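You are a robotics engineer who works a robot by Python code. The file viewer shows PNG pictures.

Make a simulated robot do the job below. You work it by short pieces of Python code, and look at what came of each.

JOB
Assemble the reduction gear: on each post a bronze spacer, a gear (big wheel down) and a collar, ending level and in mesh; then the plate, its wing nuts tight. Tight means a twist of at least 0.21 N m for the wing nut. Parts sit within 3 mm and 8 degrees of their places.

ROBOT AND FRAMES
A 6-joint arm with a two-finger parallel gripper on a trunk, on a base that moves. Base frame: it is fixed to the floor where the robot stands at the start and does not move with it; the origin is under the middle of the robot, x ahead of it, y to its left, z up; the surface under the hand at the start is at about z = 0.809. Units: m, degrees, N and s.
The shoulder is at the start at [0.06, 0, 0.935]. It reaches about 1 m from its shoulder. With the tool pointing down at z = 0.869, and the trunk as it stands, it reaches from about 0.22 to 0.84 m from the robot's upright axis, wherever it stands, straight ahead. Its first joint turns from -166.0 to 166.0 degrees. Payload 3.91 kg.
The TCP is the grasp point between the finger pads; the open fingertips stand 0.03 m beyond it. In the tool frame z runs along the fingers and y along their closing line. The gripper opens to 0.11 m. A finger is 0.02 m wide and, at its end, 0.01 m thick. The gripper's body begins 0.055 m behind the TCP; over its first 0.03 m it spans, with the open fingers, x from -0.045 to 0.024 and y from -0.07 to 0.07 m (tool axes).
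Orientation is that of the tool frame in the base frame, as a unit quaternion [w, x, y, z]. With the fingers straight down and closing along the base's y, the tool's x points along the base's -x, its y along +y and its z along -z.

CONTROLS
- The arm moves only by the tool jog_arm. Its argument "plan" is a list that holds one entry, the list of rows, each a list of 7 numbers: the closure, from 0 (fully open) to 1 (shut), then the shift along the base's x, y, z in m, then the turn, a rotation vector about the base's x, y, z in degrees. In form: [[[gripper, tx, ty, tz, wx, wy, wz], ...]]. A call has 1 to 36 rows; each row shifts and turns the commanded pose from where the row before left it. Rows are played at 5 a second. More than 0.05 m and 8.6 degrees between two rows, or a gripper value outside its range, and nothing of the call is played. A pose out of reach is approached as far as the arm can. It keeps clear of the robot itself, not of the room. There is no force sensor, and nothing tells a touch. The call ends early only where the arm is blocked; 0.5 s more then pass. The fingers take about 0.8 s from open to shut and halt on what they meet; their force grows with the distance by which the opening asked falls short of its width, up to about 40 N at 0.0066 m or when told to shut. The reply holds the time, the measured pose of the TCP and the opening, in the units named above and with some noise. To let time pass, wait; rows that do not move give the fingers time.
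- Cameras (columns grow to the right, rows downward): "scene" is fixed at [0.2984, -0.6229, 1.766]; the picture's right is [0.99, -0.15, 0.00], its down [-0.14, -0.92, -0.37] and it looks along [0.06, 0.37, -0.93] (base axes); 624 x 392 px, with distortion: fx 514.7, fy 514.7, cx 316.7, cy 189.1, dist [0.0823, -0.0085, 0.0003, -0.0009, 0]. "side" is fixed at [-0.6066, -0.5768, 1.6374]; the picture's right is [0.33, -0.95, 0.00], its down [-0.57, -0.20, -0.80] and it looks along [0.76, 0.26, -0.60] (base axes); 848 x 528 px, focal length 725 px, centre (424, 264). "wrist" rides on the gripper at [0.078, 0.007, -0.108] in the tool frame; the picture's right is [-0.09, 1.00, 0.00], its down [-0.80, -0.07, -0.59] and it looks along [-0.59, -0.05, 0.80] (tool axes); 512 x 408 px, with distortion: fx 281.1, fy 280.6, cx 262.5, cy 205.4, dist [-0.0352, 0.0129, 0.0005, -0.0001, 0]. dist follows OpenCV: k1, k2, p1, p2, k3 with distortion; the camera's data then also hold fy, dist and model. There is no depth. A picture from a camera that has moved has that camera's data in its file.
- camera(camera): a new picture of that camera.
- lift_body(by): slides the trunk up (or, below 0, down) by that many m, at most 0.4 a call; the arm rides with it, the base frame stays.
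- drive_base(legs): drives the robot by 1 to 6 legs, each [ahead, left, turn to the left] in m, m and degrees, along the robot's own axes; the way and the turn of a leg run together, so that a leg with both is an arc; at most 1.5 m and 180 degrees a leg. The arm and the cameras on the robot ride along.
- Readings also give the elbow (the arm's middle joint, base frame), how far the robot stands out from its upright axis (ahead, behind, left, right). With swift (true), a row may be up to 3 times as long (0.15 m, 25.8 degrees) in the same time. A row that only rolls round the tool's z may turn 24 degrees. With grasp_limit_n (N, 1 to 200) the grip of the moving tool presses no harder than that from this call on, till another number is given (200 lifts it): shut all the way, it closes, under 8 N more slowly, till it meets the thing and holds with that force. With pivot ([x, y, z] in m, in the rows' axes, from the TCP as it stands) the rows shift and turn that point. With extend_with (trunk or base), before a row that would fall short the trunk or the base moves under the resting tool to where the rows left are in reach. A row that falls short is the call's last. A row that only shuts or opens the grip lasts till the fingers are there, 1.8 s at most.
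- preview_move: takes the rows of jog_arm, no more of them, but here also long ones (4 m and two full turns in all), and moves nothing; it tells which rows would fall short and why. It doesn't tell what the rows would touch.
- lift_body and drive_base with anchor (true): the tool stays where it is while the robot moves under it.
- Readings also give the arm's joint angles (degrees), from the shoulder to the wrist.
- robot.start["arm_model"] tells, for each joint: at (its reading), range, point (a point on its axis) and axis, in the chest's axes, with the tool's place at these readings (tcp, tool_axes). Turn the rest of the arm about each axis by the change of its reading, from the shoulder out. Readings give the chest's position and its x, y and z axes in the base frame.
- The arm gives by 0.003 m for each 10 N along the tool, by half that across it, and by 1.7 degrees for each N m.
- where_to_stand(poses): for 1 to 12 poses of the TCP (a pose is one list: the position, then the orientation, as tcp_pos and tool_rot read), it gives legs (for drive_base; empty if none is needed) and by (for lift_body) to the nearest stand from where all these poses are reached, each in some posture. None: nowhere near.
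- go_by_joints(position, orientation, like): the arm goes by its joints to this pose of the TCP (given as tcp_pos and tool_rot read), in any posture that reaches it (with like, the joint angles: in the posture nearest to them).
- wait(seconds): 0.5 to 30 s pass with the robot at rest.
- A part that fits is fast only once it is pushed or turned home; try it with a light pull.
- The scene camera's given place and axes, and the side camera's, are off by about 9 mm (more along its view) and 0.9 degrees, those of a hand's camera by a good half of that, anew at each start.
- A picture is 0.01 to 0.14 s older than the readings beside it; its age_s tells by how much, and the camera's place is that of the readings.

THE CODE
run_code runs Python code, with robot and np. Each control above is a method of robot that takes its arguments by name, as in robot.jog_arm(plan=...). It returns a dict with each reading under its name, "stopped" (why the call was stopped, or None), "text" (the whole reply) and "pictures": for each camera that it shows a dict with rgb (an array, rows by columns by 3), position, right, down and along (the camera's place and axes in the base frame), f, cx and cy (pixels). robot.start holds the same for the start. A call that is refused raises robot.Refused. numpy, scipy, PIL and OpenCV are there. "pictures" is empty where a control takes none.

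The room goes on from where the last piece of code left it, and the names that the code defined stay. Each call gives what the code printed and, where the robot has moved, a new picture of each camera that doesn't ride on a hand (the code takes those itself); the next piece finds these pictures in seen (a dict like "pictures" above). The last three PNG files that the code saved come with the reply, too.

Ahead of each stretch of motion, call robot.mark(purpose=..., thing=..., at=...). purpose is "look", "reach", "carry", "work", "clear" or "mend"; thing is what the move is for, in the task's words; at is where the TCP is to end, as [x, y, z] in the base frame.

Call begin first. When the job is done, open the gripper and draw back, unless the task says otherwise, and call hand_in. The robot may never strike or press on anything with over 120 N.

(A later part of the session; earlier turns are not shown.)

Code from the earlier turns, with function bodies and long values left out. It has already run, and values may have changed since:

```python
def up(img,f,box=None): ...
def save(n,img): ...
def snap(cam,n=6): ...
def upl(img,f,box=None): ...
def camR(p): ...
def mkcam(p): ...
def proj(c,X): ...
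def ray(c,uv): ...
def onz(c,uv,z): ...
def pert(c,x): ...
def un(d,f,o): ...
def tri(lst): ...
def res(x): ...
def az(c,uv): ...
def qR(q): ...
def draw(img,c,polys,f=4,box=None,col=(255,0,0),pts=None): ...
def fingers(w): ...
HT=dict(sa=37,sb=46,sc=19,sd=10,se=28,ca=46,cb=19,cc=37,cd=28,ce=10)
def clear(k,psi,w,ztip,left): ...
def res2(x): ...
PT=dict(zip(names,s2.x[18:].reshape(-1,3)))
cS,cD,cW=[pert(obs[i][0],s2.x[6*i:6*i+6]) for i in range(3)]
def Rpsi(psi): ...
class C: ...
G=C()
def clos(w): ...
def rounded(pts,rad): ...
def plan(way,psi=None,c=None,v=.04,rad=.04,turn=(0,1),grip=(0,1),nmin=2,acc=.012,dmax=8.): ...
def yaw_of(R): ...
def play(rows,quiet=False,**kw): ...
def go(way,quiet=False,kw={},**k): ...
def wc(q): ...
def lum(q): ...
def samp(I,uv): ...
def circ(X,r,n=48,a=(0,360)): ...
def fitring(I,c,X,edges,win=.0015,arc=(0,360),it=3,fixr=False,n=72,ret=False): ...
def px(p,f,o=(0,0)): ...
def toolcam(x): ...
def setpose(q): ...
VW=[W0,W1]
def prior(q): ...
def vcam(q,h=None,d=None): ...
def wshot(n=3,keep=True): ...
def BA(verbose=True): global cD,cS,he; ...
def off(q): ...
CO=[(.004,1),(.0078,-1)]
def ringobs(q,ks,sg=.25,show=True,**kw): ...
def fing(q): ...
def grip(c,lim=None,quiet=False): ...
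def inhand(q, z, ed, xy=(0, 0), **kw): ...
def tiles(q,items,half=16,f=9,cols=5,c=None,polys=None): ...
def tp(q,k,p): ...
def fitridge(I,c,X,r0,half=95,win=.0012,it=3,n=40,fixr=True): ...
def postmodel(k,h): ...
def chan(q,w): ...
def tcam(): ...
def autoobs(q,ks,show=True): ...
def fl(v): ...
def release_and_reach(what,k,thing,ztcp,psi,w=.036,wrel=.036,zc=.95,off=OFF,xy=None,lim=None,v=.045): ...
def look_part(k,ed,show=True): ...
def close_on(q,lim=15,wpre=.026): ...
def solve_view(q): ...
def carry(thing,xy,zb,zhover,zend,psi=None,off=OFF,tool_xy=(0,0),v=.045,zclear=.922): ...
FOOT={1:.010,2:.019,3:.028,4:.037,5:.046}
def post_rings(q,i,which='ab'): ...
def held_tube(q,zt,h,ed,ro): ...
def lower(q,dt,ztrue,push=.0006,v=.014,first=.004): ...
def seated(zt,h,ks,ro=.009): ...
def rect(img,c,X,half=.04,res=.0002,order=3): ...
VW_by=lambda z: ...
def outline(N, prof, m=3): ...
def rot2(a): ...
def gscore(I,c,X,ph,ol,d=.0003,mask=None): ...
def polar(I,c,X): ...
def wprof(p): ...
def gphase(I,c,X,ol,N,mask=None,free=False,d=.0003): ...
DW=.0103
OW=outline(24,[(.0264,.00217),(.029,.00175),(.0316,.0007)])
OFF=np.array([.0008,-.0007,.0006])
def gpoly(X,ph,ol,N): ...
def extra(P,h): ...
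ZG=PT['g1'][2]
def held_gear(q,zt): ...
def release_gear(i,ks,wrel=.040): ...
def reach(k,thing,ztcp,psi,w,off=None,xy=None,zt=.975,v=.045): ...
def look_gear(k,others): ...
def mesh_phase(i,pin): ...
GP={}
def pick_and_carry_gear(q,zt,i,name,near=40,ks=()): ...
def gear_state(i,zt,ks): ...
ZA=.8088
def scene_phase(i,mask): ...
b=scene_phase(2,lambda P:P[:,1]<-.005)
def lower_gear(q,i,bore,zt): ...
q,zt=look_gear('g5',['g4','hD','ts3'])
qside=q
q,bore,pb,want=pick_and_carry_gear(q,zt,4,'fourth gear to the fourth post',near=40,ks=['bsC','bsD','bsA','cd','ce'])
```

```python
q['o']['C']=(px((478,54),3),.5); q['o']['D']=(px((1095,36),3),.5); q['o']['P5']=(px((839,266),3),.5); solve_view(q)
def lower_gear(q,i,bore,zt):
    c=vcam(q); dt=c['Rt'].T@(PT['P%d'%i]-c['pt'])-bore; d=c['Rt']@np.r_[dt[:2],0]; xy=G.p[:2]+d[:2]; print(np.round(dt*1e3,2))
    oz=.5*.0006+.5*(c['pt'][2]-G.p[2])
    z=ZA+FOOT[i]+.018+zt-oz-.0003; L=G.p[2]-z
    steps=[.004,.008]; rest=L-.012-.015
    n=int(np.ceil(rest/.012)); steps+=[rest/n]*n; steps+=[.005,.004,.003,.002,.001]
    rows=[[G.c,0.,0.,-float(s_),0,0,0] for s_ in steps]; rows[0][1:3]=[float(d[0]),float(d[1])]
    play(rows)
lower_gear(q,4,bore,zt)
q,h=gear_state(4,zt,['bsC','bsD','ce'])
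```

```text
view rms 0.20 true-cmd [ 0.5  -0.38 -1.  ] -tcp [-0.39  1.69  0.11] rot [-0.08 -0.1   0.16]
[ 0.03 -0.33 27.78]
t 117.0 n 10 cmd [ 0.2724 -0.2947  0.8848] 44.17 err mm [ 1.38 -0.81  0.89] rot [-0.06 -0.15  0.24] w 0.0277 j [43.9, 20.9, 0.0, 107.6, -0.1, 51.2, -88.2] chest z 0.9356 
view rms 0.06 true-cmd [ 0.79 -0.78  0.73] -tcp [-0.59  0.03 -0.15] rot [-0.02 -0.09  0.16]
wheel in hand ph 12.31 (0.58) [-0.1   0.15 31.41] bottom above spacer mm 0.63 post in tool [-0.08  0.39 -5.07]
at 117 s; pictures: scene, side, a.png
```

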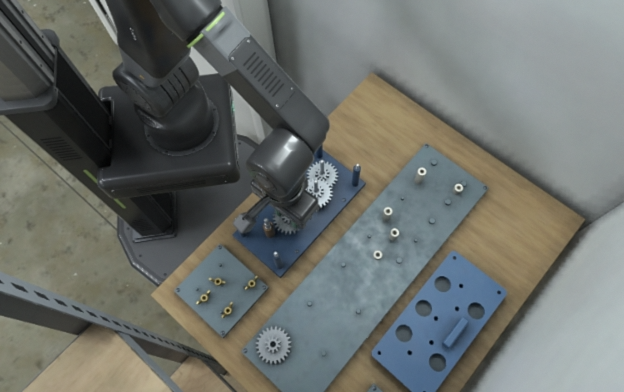

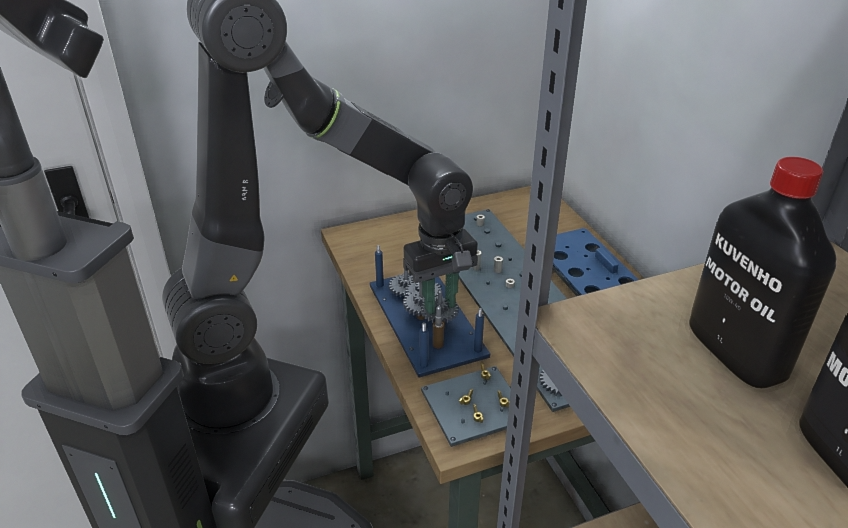

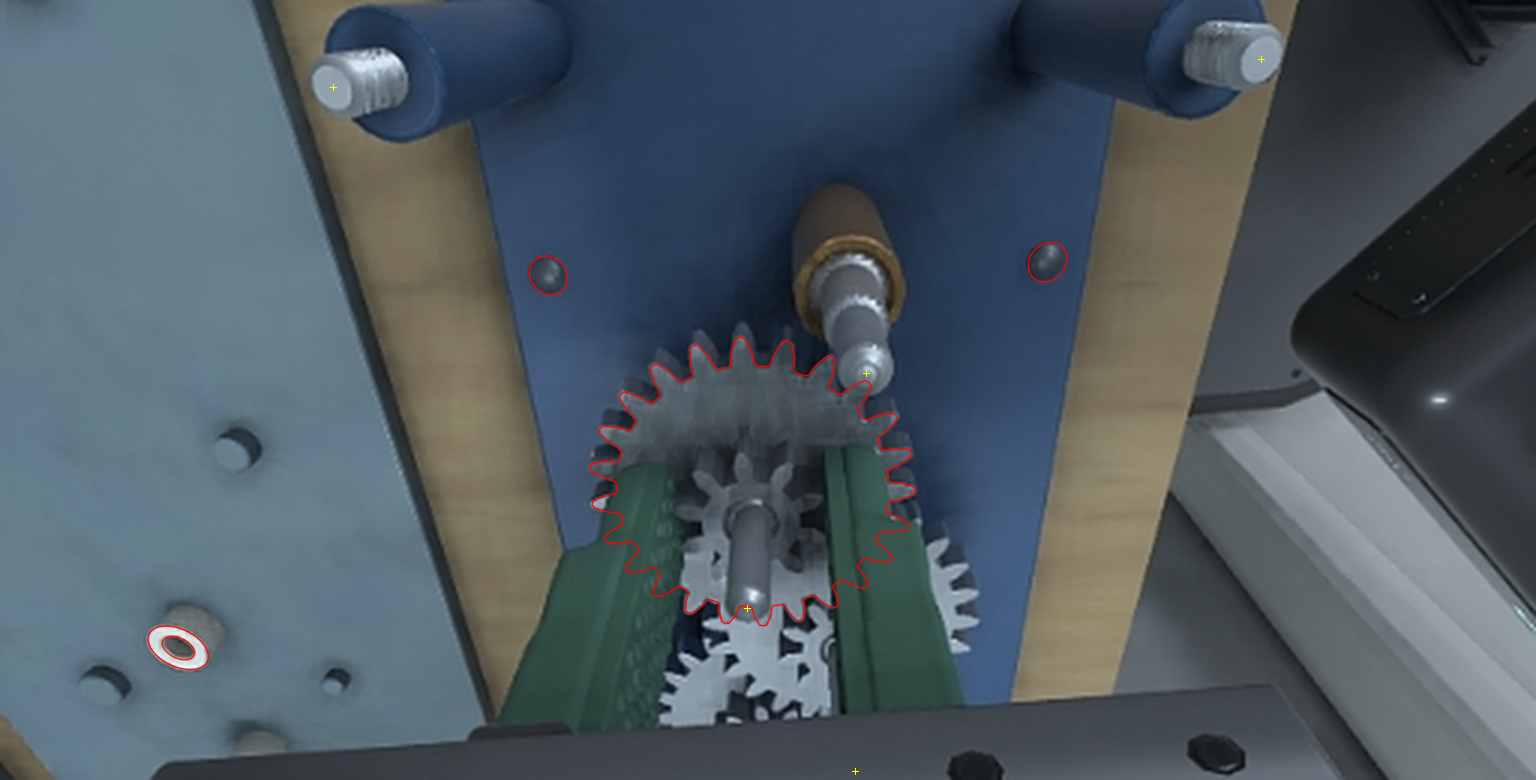

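```python
S=snap('scene',4); Dd=snap('side',4)
P=G.p.copy(); pl=[circ([P[0],P[1],P[2]+dz],r) for dz,r in [(.205,.055),(.205,.07),(.113,.105)]]
save('a.png',draw(S['rgb'],cS,pl,7,(210,90,350,260),pts=[P+[0,0,.205],vcam(q)['t']]))
save('b.png',draw(Dd['rgb'],cD,pl,6,(370,140,520,310),pts=[P+[0,0,.205],vcam(q)['t']]))
n=np.array([.766,.643]); 
for k in ['g4','n1','n2','n3','n4']: print(k,PT[k],(PT[k][:2]-[.0655,-.5049])@n,(PT[k][:2]-[.1254,-.5814])@n)
```

```text
g4 [ 0.2158 -0.5134  0.8261] 0.1096652421911649 0.1129713421911649
n1 [ 0.1256 -0.3864  0.8161] 0.12224600520426461 0.1255521052042646
n2 [ 0.1876 -0.3993  0.8145] 0.1613908252377809 0.1646969252377809
n3 [ 0.0988 -0.4125  0.816 ] 0.08494263919795546 0.08824873919795545
n4 [ 0.1401 -0.4417  0.816 ] 0.09777713837493433 0.10108323837493434
at 117 s; pictures: a.png, b.png
```

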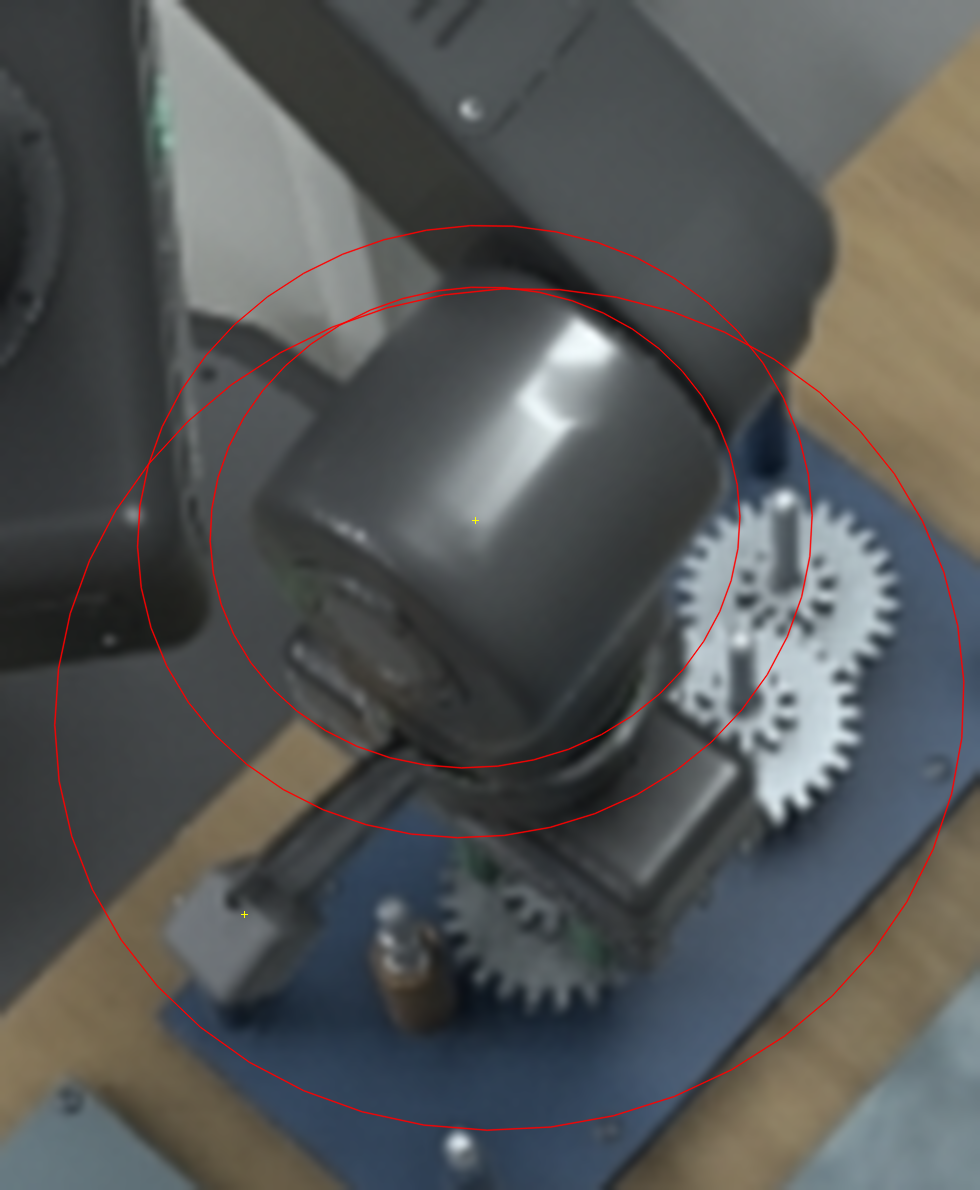

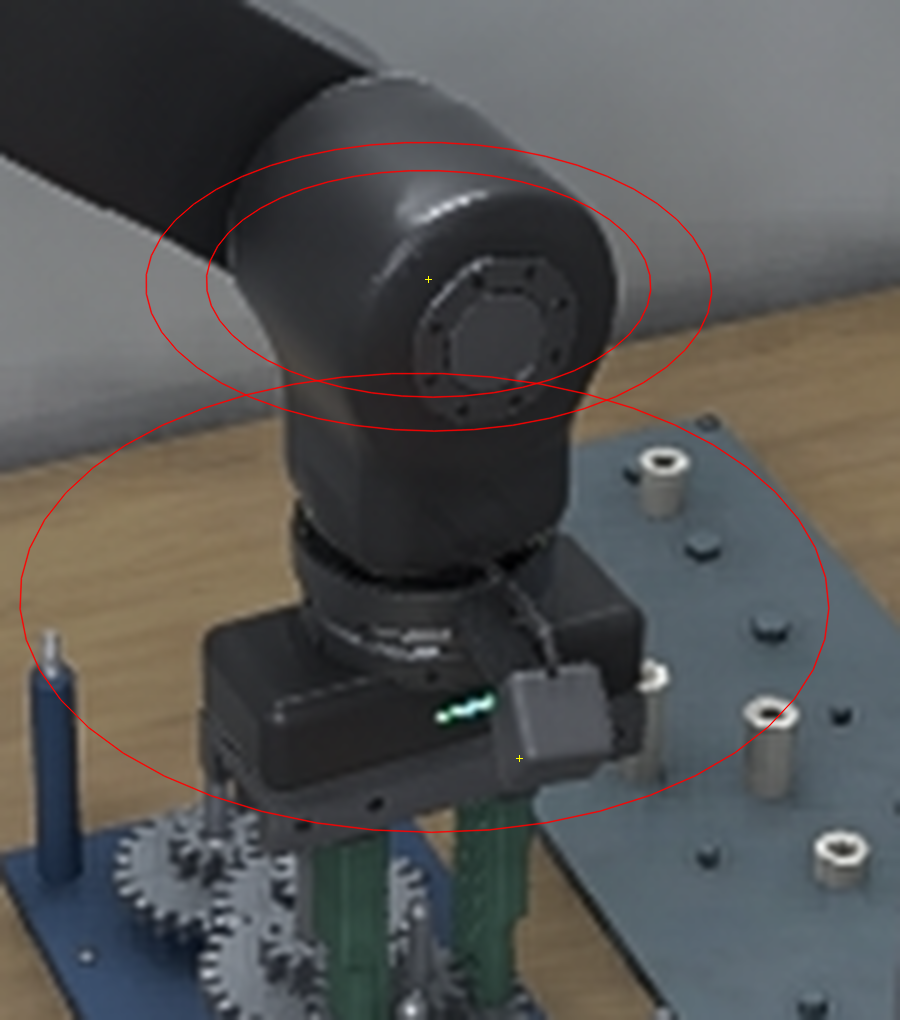

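```python
GP[4]=release_gear(4,['bsC','bsD','ce'])
reach('g4','fifth gear',ZG+.022,-23.4,.046,zt=.965)
q,zt=look_gear('g4',['ts3'])
```

```text
view rms 0.05 true-cmd [ 1.09 -0.55  0.22] -tcp [ 0.51  0.86 -0.17] rot [-0.03 -0.04  0.13]
gear 4 wheel 11.61 (0.69) pinion 8.50 (0.76) -> 8.61 centre off [ 0.46 -0.06]
t 121.5 n 16 cmd [ 0.215  -0.5127  0.8475] -23.4 err mm [ 1.01 -1.11 -0.16] rot [0.   0.   0.22] w 0.0455 j [66.1, 42.4, 0.0, 79.7, 0.0, 57.9, -42.8] chest z 0.9355 
g4 in tool mm [-0.1  -0.29 21.26] r [5.3] 0.049 vs map [-0.19 -0.75  0.  ]
view rms 0.23 true-cmd [ 0.78 -0.29 -0.09] -tcp [-0.23  0.82  0.07] rot [ 0.04 -0.06 -0.3 ]
pinion 12.21 0.68 wheel 0.19 0.52 t [-0.12 -0.29 21.31]
at 121 s; pictures: scene, side, b.png, a.png
```

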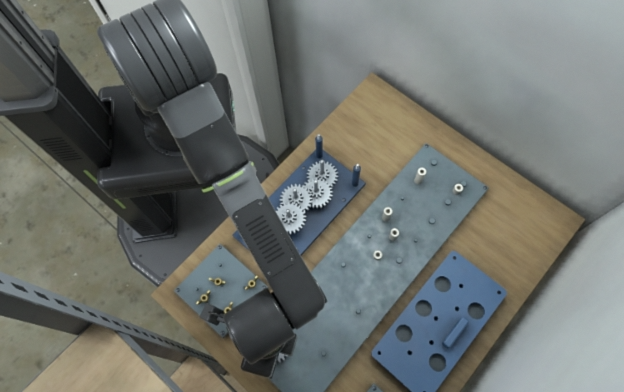

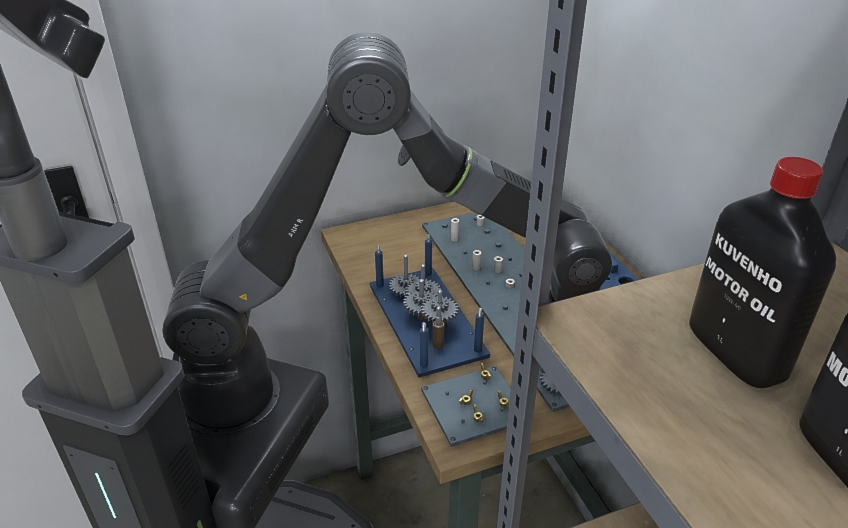

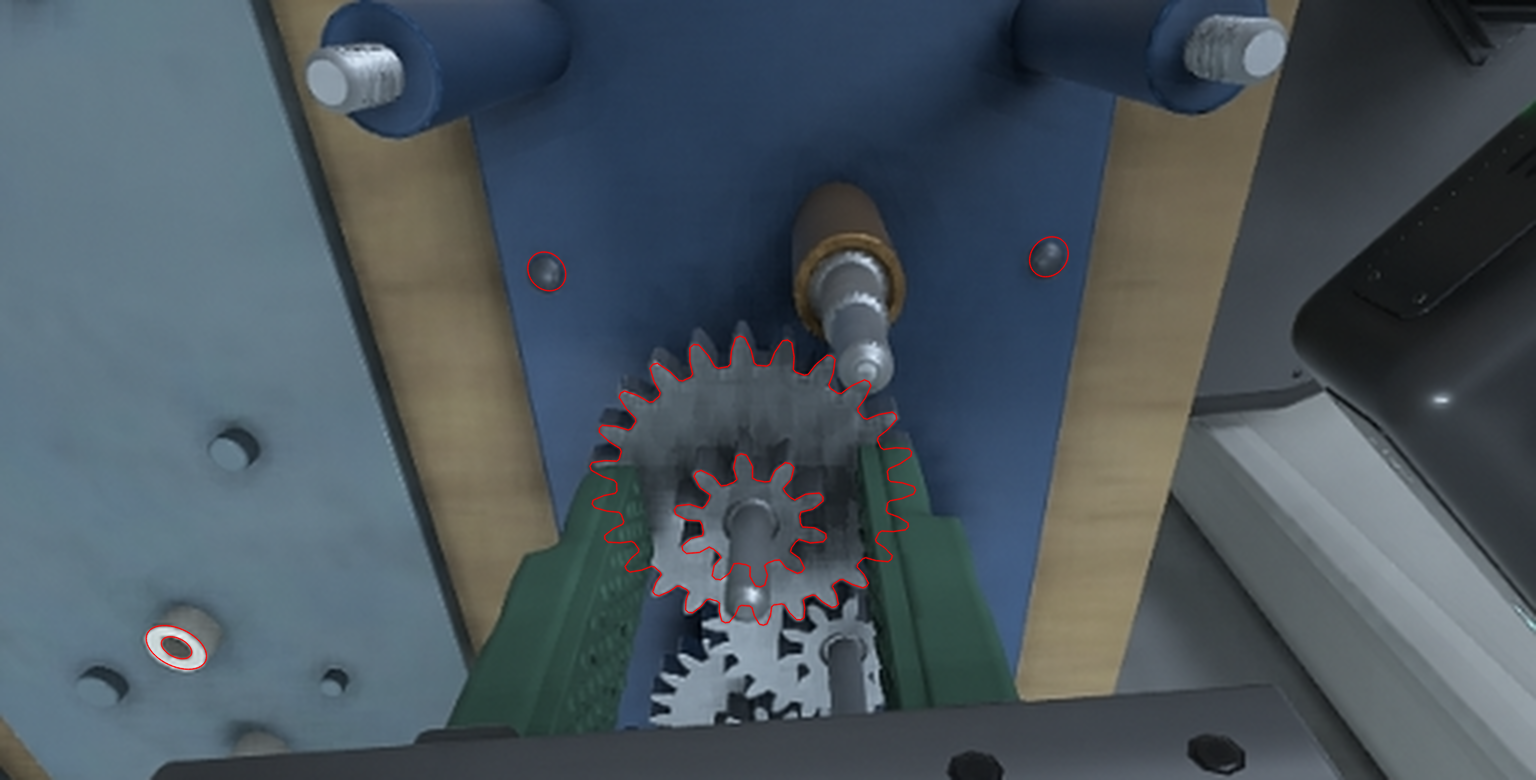

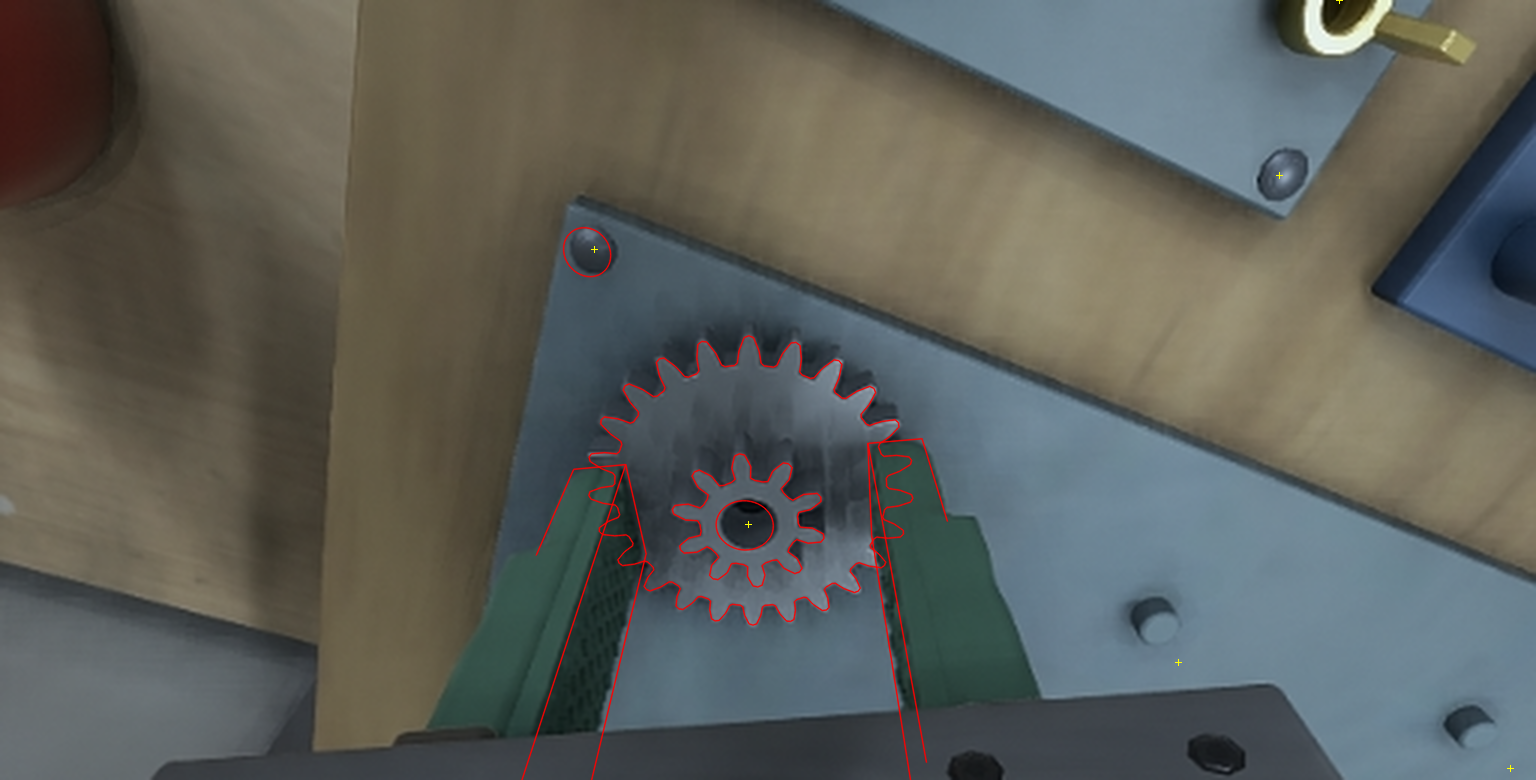

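```python
q['o'].pop('ts3'); q['o']['ns2']=(px((1283,174),3),.4); q['o']['ts3']=(px((593,249),3),.6); solve_view(q)
c=vcam(q); q['t']=c['Rt'].T@(onz(c,q['o']['g4'][0],ZG)-c['pt']); zt=c['pt'][2]-ZG; print(q['t'])
scene_phase(4,lambda P:P[:,0]>.0)
TURN0=[None]
def carry(thing,xy,zb,zhover,zend,psi=None,off=OFF,tool_xy=(0,0),v=.045,zclear=.922):
    psi=G.psi if psi is None else psi
    t=np.r_[xy,zhover+zb]-off-Rpsi(psi)@np.r_[tool_xy,0]
    robot.mark(purpose='carry',thing=thing,at=fl([t[0],t[1],zend]))
    zt=max(zclear+zb,t[2]+.015); L1=zt-G.p[2]; L2=np.linalg.norm(t[:2]-G.p[:2]); L=L1+L2+zt-t[2]-.03
    t0=.045 if TURN0[0] is None else L1+TURN0[0]
    return go([np.r_[G.p[:2],zt],np.r_[t[:2],zt],t],psi=psi,rad=[min(.05,L1-.04),.025],v=v,turn=(t0/L,.95))
TURN0[0]=.01
q,bore,pb,want=pick_and_carry_gear(q,zt,5,'fifth gear to the tallest post',near=12,ks=['bsC','bsD','ns1','ns2','ce'])
TURN0[0]=None
```

```text
view rms 0.41 true-cmd [ 1.09 -0.6  -0.71] -tcp [ 0.08  0.52 -0.55] rot [ 0.01 -0.05 -0.12]
[ 0.0002 -0.0002  0.0207]
scene: gear 4 wheel 11.59 (0.80) [0.42 0.39 0.  ] expected 11.61
t 122.7 n 1 cmd [ 0.215  -0.5127  0.8475] -23.4 err mm [ 1.01 -1.21 -0.06] rot [0.14 0.09 0.22] w 0.0275 j [66.1, 42.4, 0.0, 79.5, 0.0, 58.1, -42.8] chest z 0.9355 
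 held bore [ 0.7   0.   20.69] [5.25] pinion ph 0.24 (0.56) wheel ph 9.01 (0.76) wheel centre [ 0.78 -0.08 30.99]
want wheel 10.971377658875888 psi 16.957994999738872
t 125.6 n 13 cmd [ 0.232  -0.3056  0.9401] 16.96 err mm [ 1.6  -1.79 -1.19] rot [-0.13  0.1   0.18] w 0.0275 j [49.8, 14.1, 0.0, 105.2, -0.2, 60.6, -66.7] chest z 0.9343 
bsC [3.11] 0.153 [-0.95  1.23  0.  ]
bsD [3.97] 0.05 [0.52 0.31 0.  ]
ns2 [4.08] 0.077 [ 0.33 -0.02  0.  ]
view rms 0.64 true-cmd [ 1.37 -1.5  -0.72] -tcp [-0.23  0.29  0.47] rot [-0.05  0.08  0.03]
 held bore [ 0.71 -0.01 20.69] [5.25] pinion ph 34.02 (0.35) wheel ph 8.89 (0.67) wheel centre [ 0.76 -0.09 30.99]
post in tool [ 0.93  0.96 48.62] wheel phase error 0.03
at 126 s; pictures: scene, side, a.png
```

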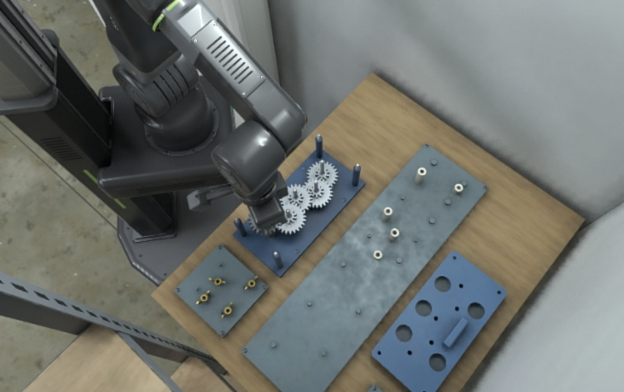

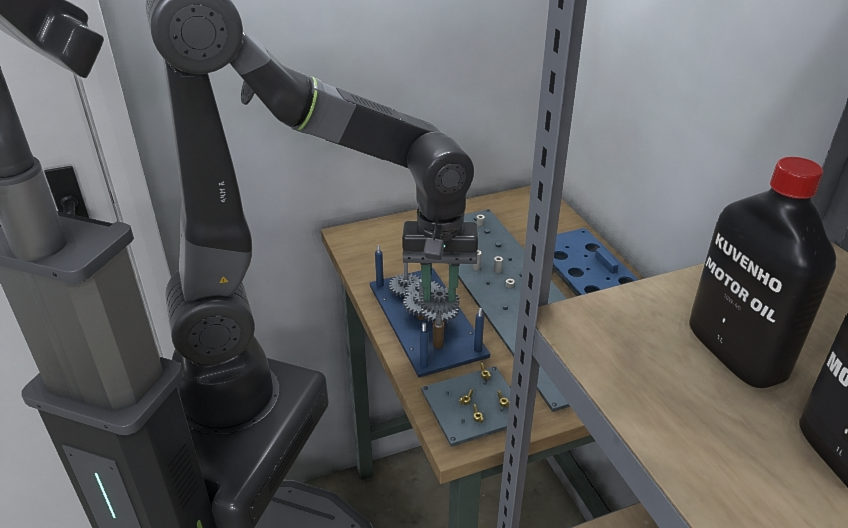

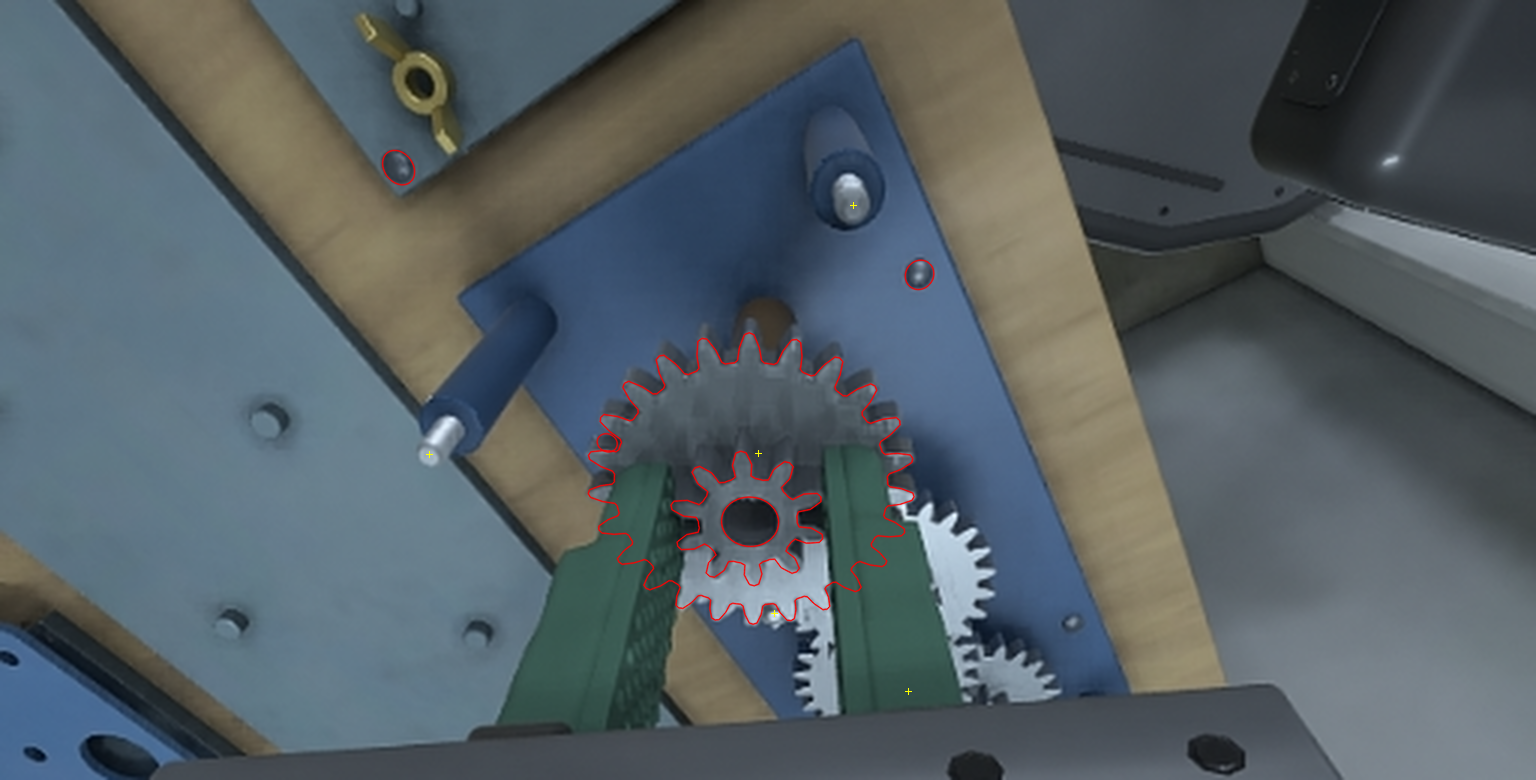

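```python
q['o'].pop('bsC'); autoobs(q,['bsA']); q['o']['C']=(px((429,455),3),.5); q['o']['D']=(px((852,206),3),.6); solve_view(q)
X,rs,rms=fitring(q['I'],vcam(q),onz(vcam(q),px((419,83),3),.816),[(.0035,1),(.007,-1)]); print(X,rs,rms); q['o']['n2']=(proj(vcam(q),X),.4); W9=q
lower_gear(q,5,bore,zt)
q,h=gear_state(5,zt,['bsD','ns2'])
```

```text
bsA [4.35] 0.139 [0.15 0.65 0.  ]
view rms 0.20 true-cmd [ 1.36 -1.47 -1.14] -tcp [-0.24  0.31  0.05] rot [-0.07  0.08 -0.01]
[ 0.1878 -0.3994  0.816 ] [0.0034 0.0064] 0.059766686007497516
[ 0.21  0.95 27.51]
t 127.6 n 9 cmd [ 0.2315 -0.3048  0.8935] 16.96 err mm [ 0.88 -2.13  0.84] rot [-0.23 -0.03 -0.16] w 0.0275 j [49.8, 18.5, 0.0, 109.1, -0.2, 52.2, -66.5] chest z 0.9343 
view rms 0.06 true-cmd [ 1.32 -1.21  0.5 ] -tcp [ 0.44  0.93 -0.34] rot [-0.1  -0.04  0.01]
wheel in hand ph 9.00 (0.73) [ 0.69 -0.03 30.99] bottom above spacer mm 0.47 post in tool [ 0.83 -0.3   3.21]
at 128 s; pictures: scene, side, a.png
```

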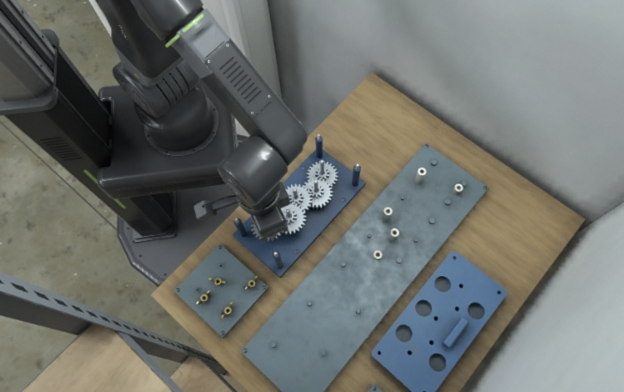

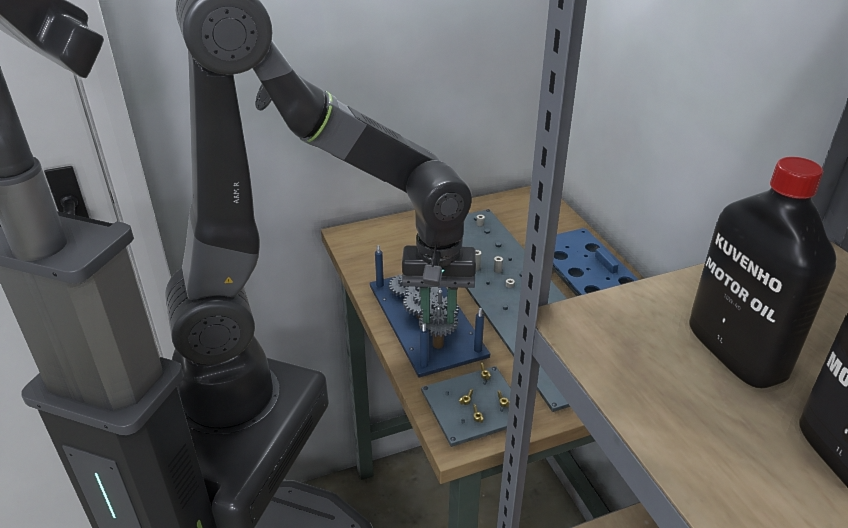

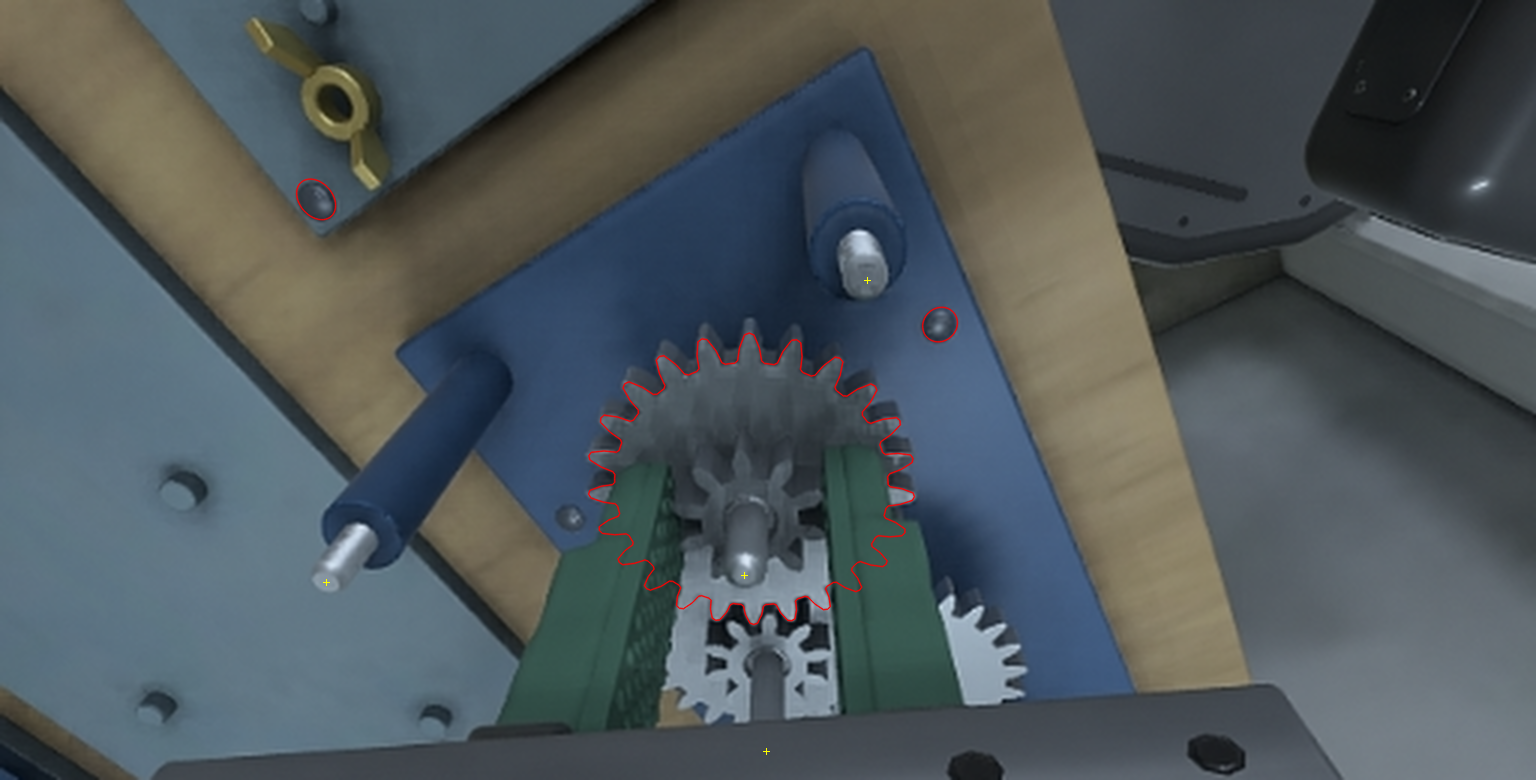

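```python
q['o']['C']=(px((326,582),3),.5); autoobs(q,['bsC']); X,rs,rms=fitring(q['I'],vcam(q),onz(vcam(q),px((335,103),3),.816),[(.0034,1),(.0064,-1)]); q['o']['n2']=(proj(vcam(q),X),.4); VW.append(q); W10=q
GP[5]=release_gear(5,['bsD','ns2'])
OFF=np.array([.0008,-.0006,.0004]); ZB=ZG-.018
reach('ca','longest collar',ZB+.046+.011,30,.034,zt=.965)
def look_collar(k,others):
    q=look_part(k,CO); pl=q['pl']+autoobs(q,others,False); solve_view(q)
    c=vcam(q); X=onz(c,q['o'][k][0],PT[k][2]); q['t']=c['Rt'].T@(X-c['pt']); print('t',np.round(q['t']*1e3,2),'top above tray',PT[k][2]-ZB)
    save('a.png',draw(q['rgb'],c,pl+fing(q),3,(0,0,512,260)))
    return q,c['pt'][2]-PT[k][2]
q,zt=look_collar('ca',['cc','ts1'])
S=snap('scene',5); Dd=snap('side',5)
save('c.png',np.hstack([upl(S['rgb'],6,(225,125,375,285)),upl(Dd['rgb'],6,(365,225,495,385))]))
```

```text
bsC [4.19] 0.051 [0.03 0.12 0.  ]
view rms 0.06 true-cmd [ 1.06 -0.63  0.31] -tcp [ 0.38  1.01 -0.34] rot [-0.01 -0.08  0.  ]
gear 5 wheel 10.48 (0.70) pinion 16.75 (0.75) -> 16.48 centre off [-0.06  0.21]
t 132.4 n 14 cmd [ 0.5381 -0.2396  0.8647] 30.0 err mm [ 0.74 -1.15 -0.06] rot [-0.14  0.08  0.13] w 0.0345 j [19.6, 40.8, 0.0, 79.1, -0.2, 60.0, -49.7] chest z 0.9341 
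ca in tool mm [-0.35  0.03 10.7 ] r [4.17 8.  ] 0.097 vs map [0.1  0.11 0.  ]
view rms 0.26 true-cmd [ 0.65 -0.77 -0.  ] -tcp [-0.09  0.38  0.05] rot [-0.04  0.01 -0.29]
t [-0.3   0.04 10.63] top above tray 0.04596997931038349
at 132 s; pictures: scene, side, b.png, a.png, c.png
```

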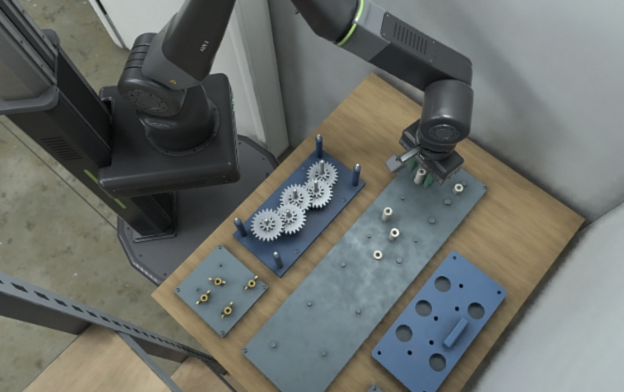

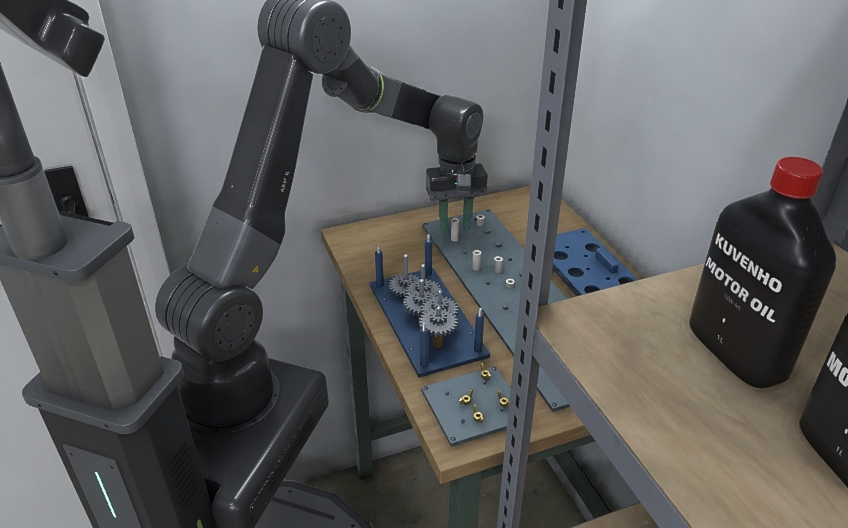

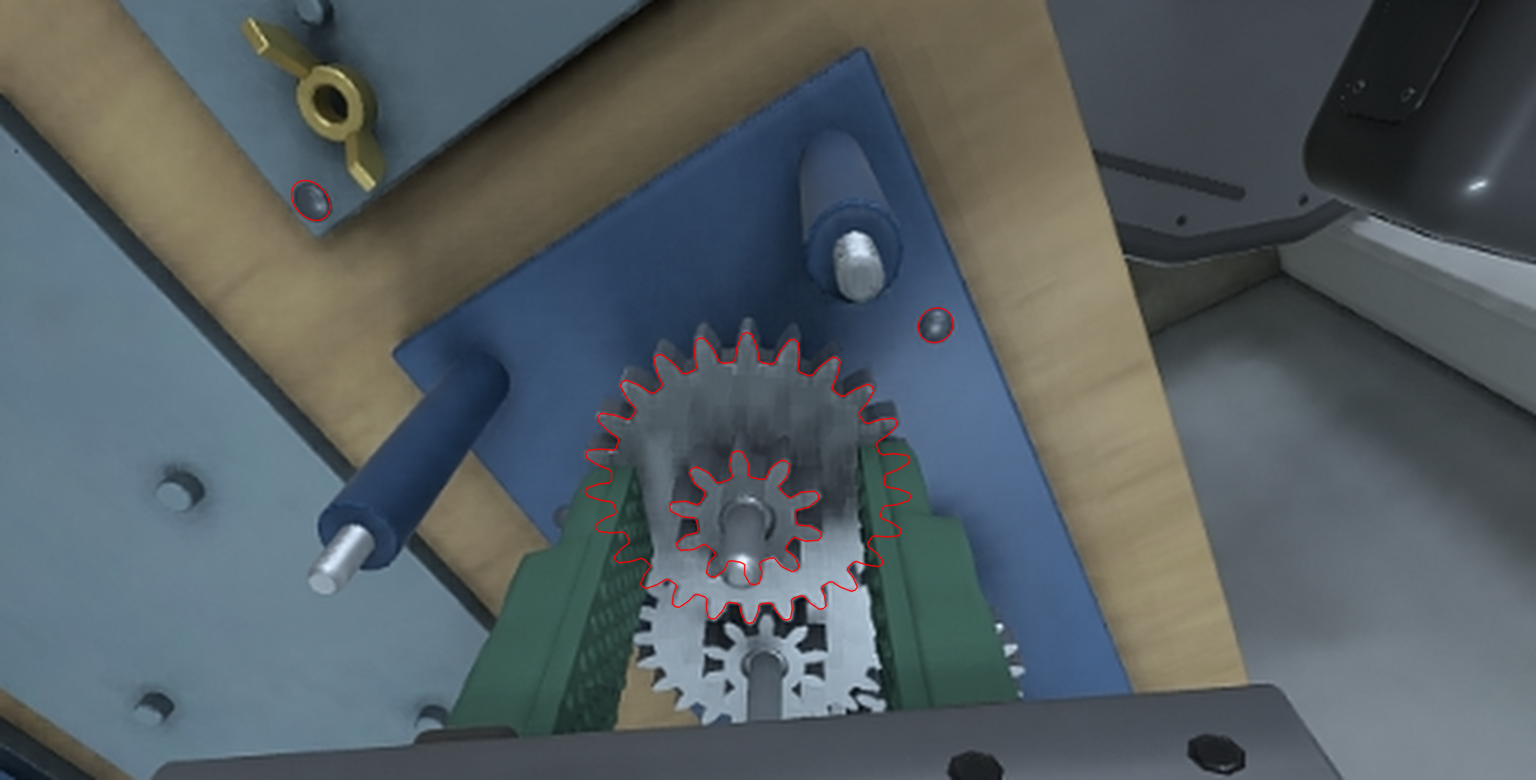

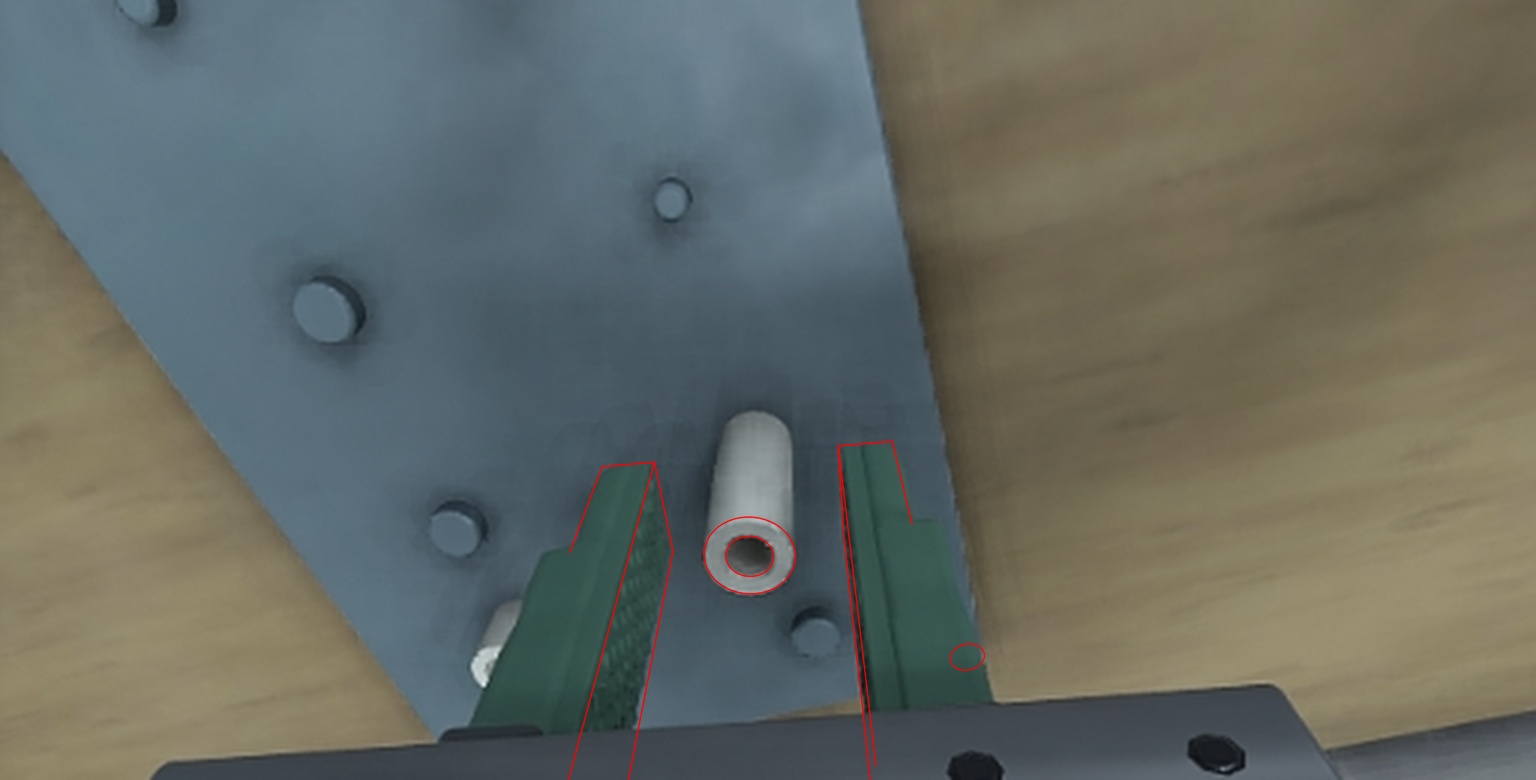

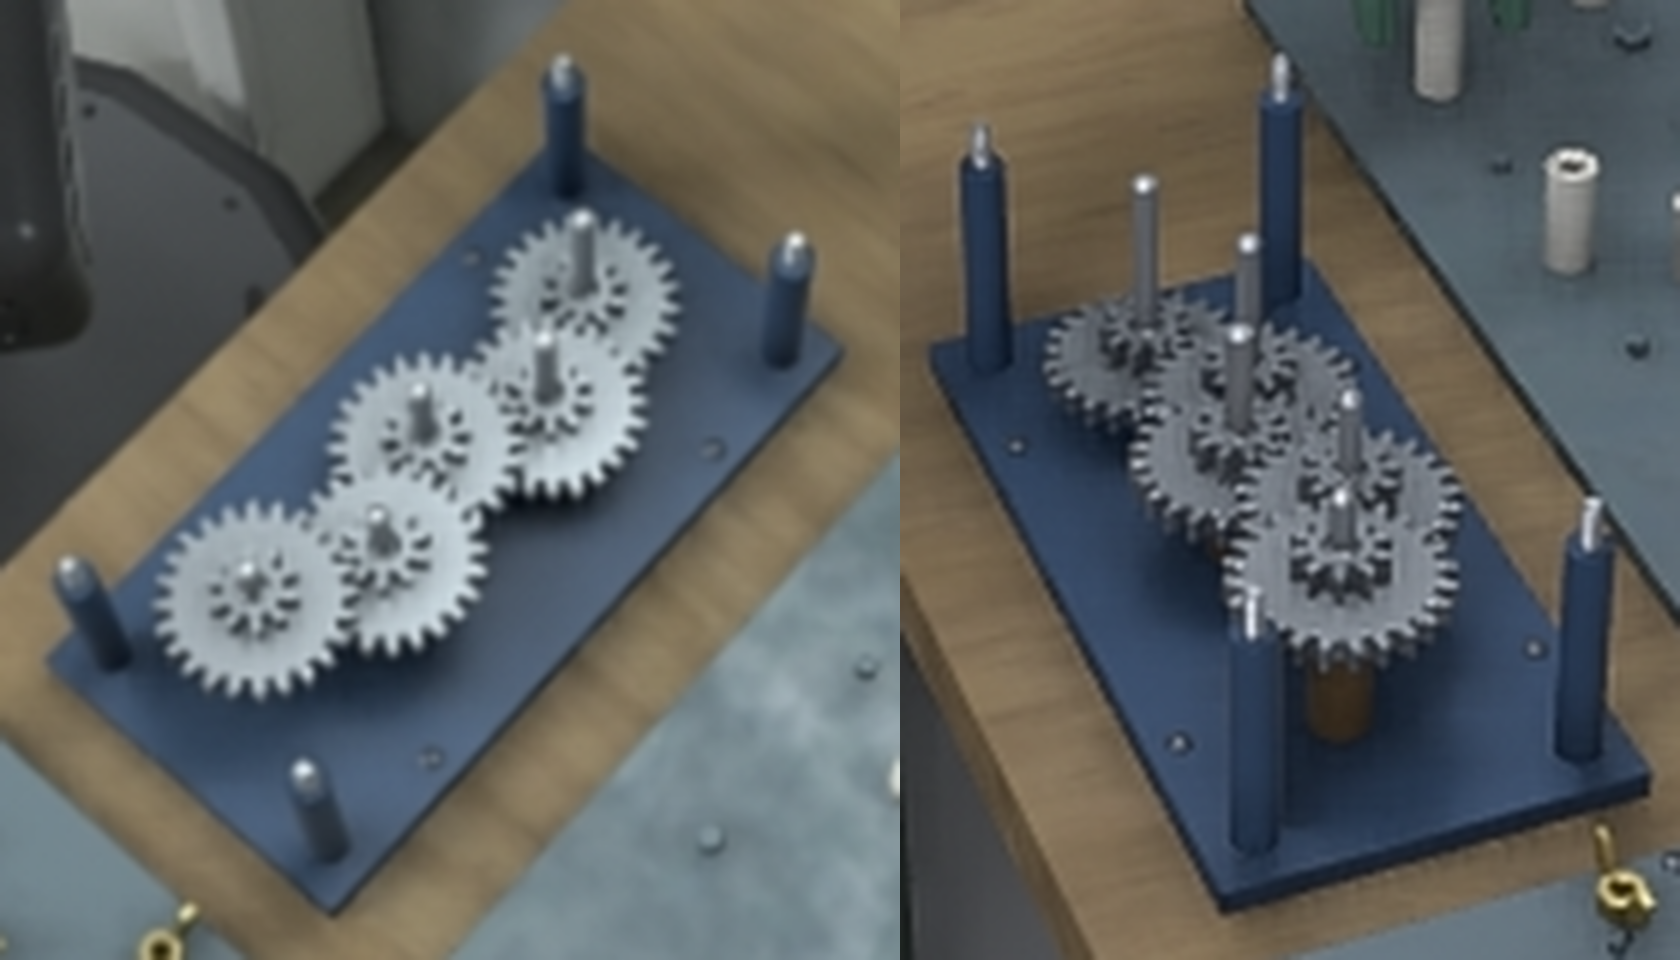

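```python
q['o'].pop('ts1')
def pick_and_carry_collar(q,zt,k,i,name,psi,ks):
    h=HT[k]/1e3
    close_on(q,15,wpre=.023); assert .012<G.last['width']<.018
    carry(name,PT['P%d'%i][:2],zt+h,.897,ZA+.074+zt,psi=psi,off=OFF,tool_xy=(0,0),zclear=.92)
    q=wshot(4); pl=autoobs(q,ks); solve_view(q); c=vcam(q)
    top,bot,p3=held_tube(q,zt,h,CO,.008)
    print('post in tool',np.round(c['Rt'].T@(PT['P%d'%i]-c['pt'])*1e3,2))
    P=PT['P%d'%i]; e=c['Rt'][:,1]*.0035
    pp=[[P+s_*e-[0,0,.004],np.r_[(P+s_*e)[:2],ZA+FOOT[i]+.018]] for s_ in (-1,1)]+[circ(np.r_[P[:2],ZA+FOOT[i]+.018],.00525)]
    pts=[PT[k] for k in ['A','B','C','D','P1','P2','P3','P4','P5'] if c['R'][:,2]@(PT[k]-c['t'])>.05]
    save('a.png',draw(q['rgb'],c,pl+p3,3,(0,0,512,260),pts=pts))
    save('b.png',draw(q['rgb'],c,pp+p3,8,(190,70,320,210),pts=pts))
    return q,top,bot
q,top,bot=pick_and_carry_collar(q,zt,'ca',1,'longest collar to the lowest gear',30,['bsA','bsB','cc','cd','ce'])
```

```text
t 134.7 n 1 cmd [ 0.5381 -0.2396  0.8647] 30.0 err mm [ 1.24 -1.45  0.44] rot [0.11 0.03 0.13] w 0.0149 j [19.7, 40.9, 0.0, 78.9, 0.1, 60.3, -49.9] chest z 0.9341 
t 137.9 n 11 cmd [ 0.3482 -0.206   0.9532] 30.0 err mm [-0.18 -2.   -0.03] rot [-0.06  0.22  0.02] w 0.0149 j [24.9, 13.2, 0.0, 103.5, -0.3, 63.4, -54.9] chest z 0.9352 
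bsA [4.1] 0.171 [-0.24  0.26  0.  ]
bsB [4.] 0.067 [-0.1  0.1  0. ]
cc [3.99 8.08] 0.123 [-0.34 -0.02  0.  ]
cd [4.09 7.94] 0.124 [-0.26  0.01  0.  ]
ce [4.11 7.93] 0.112 [-0.39  0.16  0.  ]
view rms 0.07 true-cmd [ 0.2  -1.11  0.22] -tcp [0.38 0.89 0.25] rot [-0.07  0.15  0.05]
 held top [ 0.15  0.03 10.63] [4.05 7.65] bottom [-0.65 -0.06 56.13] 0.07
post in tool [-0.95  0.12 62.77]
at 138 s; pictures: scene, side, a.png, b.png
```

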